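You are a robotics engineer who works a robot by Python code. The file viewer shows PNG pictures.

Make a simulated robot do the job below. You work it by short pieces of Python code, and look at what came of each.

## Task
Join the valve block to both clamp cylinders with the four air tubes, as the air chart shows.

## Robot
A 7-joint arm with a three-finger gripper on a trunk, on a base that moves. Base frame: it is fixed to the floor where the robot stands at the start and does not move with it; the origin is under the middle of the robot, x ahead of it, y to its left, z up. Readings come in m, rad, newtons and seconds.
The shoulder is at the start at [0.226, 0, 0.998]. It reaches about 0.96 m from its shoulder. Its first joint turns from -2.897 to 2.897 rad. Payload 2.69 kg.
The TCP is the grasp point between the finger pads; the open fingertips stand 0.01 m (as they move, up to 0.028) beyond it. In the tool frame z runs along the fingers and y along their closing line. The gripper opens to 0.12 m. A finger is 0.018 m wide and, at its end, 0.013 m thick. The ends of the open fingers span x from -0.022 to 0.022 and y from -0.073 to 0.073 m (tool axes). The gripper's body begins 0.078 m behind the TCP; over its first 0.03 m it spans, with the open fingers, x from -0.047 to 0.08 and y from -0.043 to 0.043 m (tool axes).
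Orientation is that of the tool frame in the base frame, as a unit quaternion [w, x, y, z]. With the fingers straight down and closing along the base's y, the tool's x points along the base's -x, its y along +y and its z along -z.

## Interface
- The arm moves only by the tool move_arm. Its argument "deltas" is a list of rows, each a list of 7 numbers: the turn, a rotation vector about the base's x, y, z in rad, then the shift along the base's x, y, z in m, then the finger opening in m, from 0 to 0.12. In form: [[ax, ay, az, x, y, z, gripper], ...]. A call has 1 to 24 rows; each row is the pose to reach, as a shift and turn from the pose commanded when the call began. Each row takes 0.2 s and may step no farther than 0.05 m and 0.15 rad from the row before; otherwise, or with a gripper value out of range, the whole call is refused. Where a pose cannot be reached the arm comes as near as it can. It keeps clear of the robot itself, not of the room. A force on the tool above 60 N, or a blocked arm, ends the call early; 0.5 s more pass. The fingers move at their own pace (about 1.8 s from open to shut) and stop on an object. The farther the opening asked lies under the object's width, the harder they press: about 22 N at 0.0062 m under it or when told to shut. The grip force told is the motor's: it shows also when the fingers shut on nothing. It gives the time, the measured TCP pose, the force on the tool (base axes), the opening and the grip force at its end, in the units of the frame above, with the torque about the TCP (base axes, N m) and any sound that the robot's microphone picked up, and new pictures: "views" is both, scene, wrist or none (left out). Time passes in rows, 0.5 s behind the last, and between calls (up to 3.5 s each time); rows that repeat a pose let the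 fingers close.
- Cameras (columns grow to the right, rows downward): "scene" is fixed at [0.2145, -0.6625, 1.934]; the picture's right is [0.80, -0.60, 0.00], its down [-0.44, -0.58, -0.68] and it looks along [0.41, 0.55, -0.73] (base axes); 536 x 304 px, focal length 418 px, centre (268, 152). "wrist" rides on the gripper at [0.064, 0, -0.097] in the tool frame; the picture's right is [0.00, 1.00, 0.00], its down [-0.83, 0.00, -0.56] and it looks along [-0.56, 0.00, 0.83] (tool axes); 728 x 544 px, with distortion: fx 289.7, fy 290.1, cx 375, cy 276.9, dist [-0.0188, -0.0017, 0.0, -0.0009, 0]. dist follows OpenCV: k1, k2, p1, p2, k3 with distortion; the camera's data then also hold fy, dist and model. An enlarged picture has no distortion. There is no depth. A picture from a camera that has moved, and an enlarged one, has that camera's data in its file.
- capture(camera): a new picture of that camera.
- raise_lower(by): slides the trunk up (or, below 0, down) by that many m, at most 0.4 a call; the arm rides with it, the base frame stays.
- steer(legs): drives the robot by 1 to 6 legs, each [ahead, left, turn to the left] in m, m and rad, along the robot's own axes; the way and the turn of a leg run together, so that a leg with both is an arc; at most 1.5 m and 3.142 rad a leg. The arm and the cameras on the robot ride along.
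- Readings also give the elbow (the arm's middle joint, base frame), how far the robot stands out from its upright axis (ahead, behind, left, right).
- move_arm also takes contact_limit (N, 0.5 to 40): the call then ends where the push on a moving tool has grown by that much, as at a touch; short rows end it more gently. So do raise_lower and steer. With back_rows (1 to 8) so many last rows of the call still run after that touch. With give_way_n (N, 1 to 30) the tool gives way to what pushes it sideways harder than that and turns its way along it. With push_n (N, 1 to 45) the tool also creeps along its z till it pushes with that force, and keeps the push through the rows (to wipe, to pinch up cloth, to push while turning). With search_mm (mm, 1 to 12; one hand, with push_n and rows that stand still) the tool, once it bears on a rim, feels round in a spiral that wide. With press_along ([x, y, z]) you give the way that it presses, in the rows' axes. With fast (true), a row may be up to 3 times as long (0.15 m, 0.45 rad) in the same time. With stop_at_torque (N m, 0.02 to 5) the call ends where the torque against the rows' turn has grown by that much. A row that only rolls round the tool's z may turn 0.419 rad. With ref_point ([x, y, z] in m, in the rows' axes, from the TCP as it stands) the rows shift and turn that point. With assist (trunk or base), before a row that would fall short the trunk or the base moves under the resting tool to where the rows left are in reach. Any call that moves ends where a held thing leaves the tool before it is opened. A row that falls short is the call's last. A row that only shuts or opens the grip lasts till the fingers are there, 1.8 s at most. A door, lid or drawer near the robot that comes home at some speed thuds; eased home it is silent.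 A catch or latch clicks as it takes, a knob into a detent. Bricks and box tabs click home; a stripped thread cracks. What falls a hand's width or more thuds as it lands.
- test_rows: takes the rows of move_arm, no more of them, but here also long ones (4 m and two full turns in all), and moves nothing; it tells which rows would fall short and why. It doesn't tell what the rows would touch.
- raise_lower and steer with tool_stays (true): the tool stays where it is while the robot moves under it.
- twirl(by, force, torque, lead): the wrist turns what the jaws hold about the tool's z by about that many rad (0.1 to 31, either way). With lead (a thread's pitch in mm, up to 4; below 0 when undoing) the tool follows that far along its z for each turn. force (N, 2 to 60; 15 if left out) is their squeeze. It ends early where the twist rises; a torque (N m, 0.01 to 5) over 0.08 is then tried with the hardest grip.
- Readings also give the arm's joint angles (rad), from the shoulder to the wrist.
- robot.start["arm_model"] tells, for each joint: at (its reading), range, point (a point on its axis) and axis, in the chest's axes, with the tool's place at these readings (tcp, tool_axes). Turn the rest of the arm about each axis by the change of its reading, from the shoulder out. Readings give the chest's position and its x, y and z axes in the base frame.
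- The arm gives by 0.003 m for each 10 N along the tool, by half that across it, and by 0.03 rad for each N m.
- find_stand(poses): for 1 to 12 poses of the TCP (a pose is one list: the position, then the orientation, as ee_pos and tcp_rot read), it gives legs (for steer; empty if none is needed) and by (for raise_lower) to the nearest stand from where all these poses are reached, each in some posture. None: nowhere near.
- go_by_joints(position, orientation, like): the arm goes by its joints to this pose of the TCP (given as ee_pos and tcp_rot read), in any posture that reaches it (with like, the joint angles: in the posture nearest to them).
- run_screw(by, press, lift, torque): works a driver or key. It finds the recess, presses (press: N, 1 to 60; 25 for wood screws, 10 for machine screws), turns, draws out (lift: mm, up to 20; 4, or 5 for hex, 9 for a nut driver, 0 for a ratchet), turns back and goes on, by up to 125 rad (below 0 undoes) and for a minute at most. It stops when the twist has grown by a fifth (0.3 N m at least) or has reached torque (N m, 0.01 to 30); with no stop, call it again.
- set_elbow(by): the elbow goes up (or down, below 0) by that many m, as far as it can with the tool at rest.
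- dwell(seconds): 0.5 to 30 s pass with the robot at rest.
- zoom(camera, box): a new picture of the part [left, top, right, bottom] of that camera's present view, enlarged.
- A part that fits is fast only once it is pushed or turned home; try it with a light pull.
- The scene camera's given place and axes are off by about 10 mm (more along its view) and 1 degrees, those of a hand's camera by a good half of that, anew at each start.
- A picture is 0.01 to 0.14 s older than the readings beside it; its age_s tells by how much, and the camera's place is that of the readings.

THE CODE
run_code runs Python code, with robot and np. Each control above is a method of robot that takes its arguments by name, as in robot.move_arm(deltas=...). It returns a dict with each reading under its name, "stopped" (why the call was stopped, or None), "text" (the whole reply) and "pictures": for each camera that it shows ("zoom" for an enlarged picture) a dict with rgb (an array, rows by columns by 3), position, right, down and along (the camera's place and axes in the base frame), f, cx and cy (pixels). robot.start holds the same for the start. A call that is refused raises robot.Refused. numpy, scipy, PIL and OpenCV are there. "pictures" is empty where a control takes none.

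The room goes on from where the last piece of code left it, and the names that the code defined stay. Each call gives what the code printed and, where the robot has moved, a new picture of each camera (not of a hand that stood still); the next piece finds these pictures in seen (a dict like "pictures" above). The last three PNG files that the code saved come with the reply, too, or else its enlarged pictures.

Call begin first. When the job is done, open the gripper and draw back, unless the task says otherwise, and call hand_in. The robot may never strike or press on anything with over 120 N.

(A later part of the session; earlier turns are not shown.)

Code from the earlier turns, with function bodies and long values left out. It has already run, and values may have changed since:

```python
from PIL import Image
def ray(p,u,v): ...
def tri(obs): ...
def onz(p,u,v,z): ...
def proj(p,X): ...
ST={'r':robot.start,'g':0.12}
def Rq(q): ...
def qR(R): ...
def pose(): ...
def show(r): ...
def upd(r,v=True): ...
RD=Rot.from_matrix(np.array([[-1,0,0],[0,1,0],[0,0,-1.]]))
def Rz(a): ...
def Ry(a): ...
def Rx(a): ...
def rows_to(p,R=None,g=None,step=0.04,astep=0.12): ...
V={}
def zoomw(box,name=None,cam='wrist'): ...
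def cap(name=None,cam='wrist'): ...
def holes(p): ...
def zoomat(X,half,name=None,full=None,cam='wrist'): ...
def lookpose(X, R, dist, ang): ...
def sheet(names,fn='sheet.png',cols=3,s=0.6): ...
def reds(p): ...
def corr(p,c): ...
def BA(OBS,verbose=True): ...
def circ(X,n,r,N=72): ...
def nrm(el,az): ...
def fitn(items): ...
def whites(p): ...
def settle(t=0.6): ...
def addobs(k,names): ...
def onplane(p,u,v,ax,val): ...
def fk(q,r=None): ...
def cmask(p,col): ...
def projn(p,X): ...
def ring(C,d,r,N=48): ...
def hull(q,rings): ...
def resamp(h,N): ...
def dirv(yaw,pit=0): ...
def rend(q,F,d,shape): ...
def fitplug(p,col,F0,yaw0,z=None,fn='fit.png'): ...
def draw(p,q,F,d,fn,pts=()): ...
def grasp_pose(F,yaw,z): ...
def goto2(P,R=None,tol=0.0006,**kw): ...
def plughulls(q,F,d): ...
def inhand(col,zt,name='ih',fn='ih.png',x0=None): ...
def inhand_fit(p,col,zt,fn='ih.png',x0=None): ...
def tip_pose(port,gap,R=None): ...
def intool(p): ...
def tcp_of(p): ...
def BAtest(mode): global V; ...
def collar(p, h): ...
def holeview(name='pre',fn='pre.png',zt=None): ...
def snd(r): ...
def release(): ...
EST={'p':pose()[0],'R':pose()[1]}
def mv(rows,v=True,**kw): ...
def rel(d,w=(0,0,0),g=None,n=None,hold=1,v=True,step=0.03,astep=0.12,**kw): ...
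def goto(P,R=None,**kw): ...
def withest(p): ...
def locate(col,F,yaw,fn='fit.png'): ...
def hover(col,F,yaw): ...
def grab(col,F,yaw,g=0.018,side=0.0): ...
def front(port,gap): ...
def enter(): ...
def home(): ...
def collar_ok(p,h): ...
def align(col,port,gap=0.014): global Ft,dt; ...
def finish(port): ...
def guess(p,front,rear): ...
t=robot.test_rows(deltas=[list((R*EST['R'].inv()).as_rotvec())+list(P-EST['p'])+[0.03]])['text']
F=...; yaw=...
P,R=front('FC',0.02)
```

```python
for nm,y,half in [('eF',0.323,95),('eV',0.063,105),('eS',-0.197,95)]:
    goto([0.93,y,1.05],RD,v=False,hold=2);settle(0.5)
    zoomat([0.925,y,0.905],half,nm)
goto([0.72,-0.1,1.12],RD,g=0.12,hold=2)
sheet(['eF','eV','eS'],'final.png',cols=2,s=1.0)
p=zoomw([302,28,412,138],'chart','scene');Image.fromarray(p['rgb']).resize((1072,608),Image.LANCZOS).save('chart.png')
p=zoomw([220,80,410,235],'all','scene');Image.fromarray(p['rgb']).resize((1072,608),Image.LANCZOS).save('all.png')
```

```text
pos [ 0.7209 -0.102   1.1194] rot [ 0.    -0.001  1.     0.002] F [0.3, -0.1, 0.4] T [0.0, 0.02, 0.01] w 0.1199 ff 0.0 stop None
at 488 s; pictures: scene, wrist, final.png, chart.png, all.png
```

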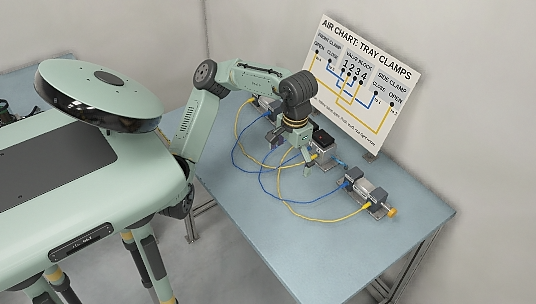

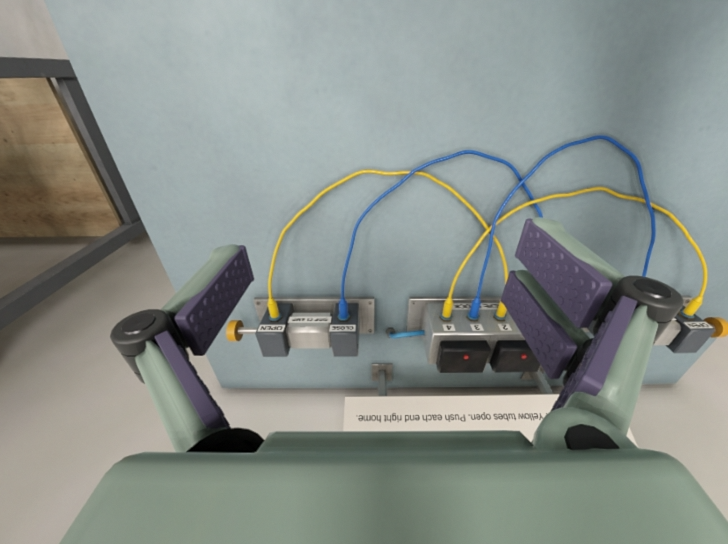

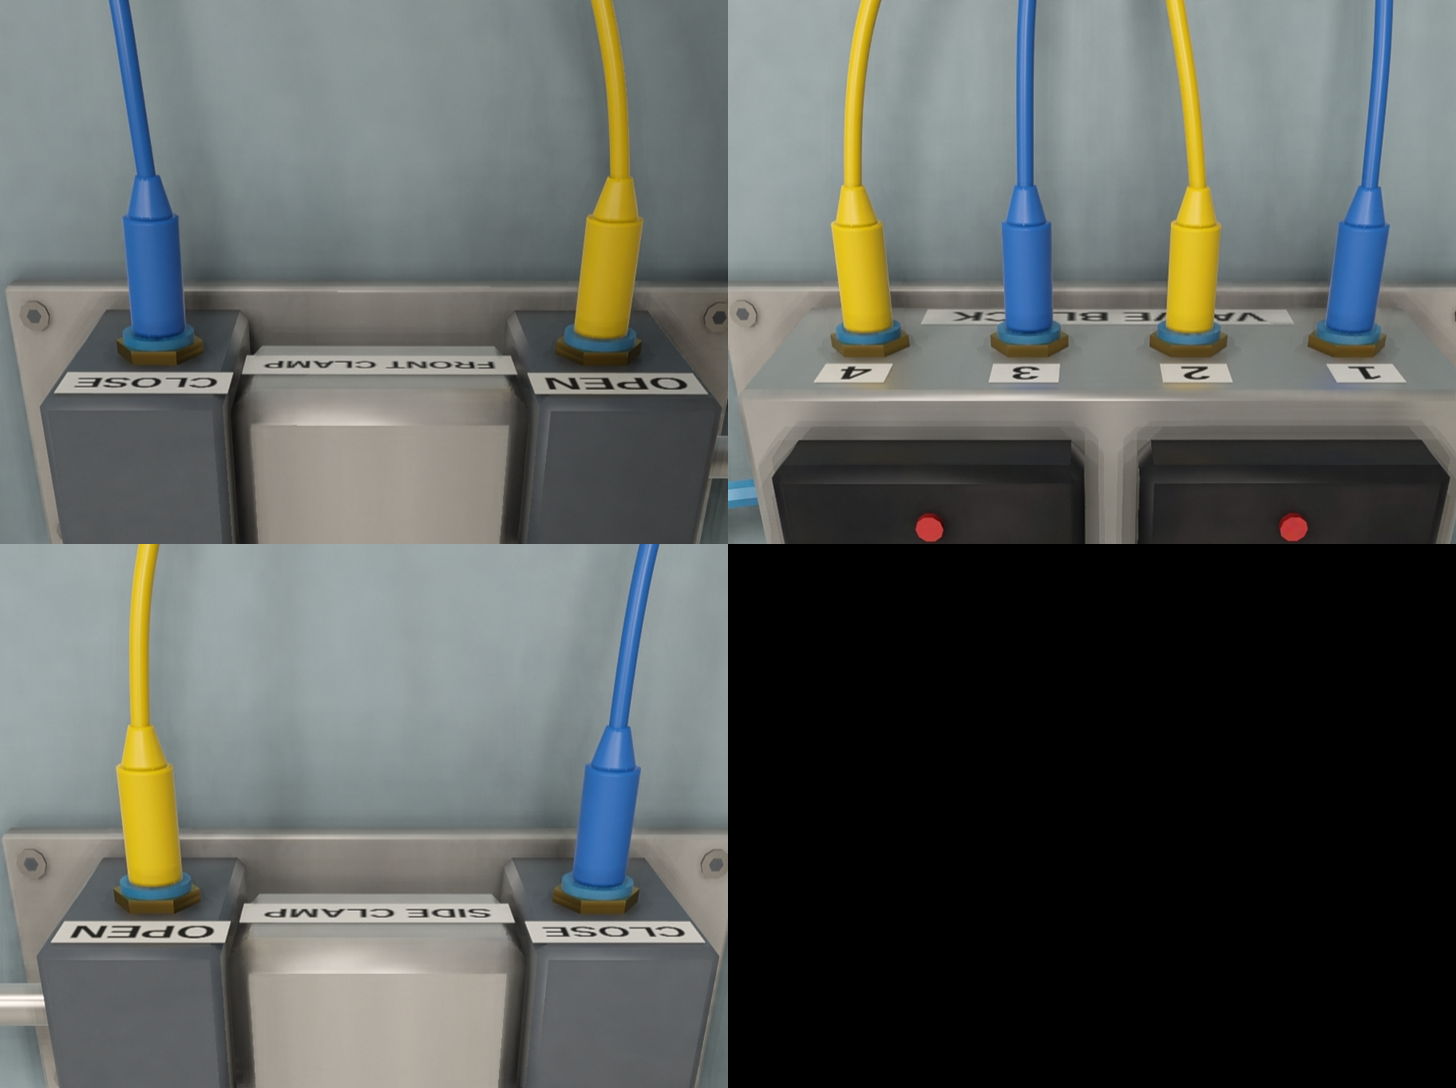

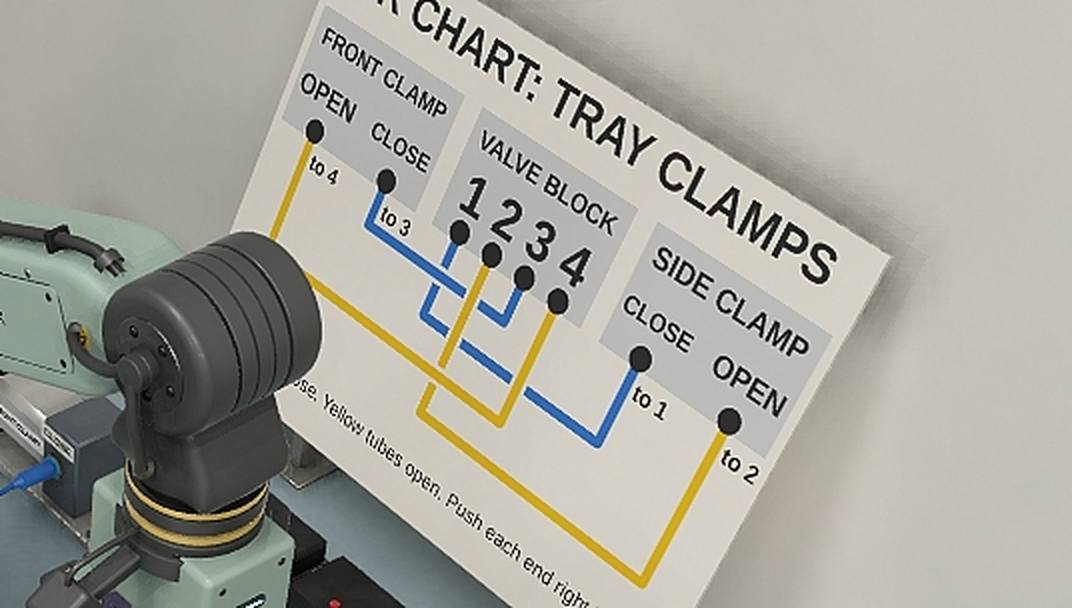

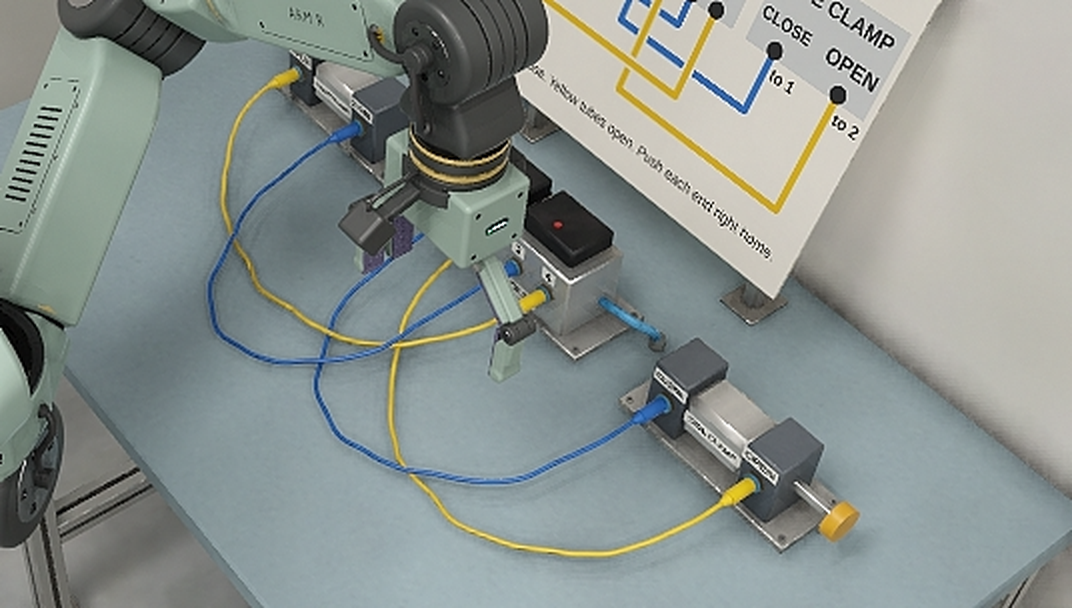

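Request:
hand_in()

```text
Handed in.
```

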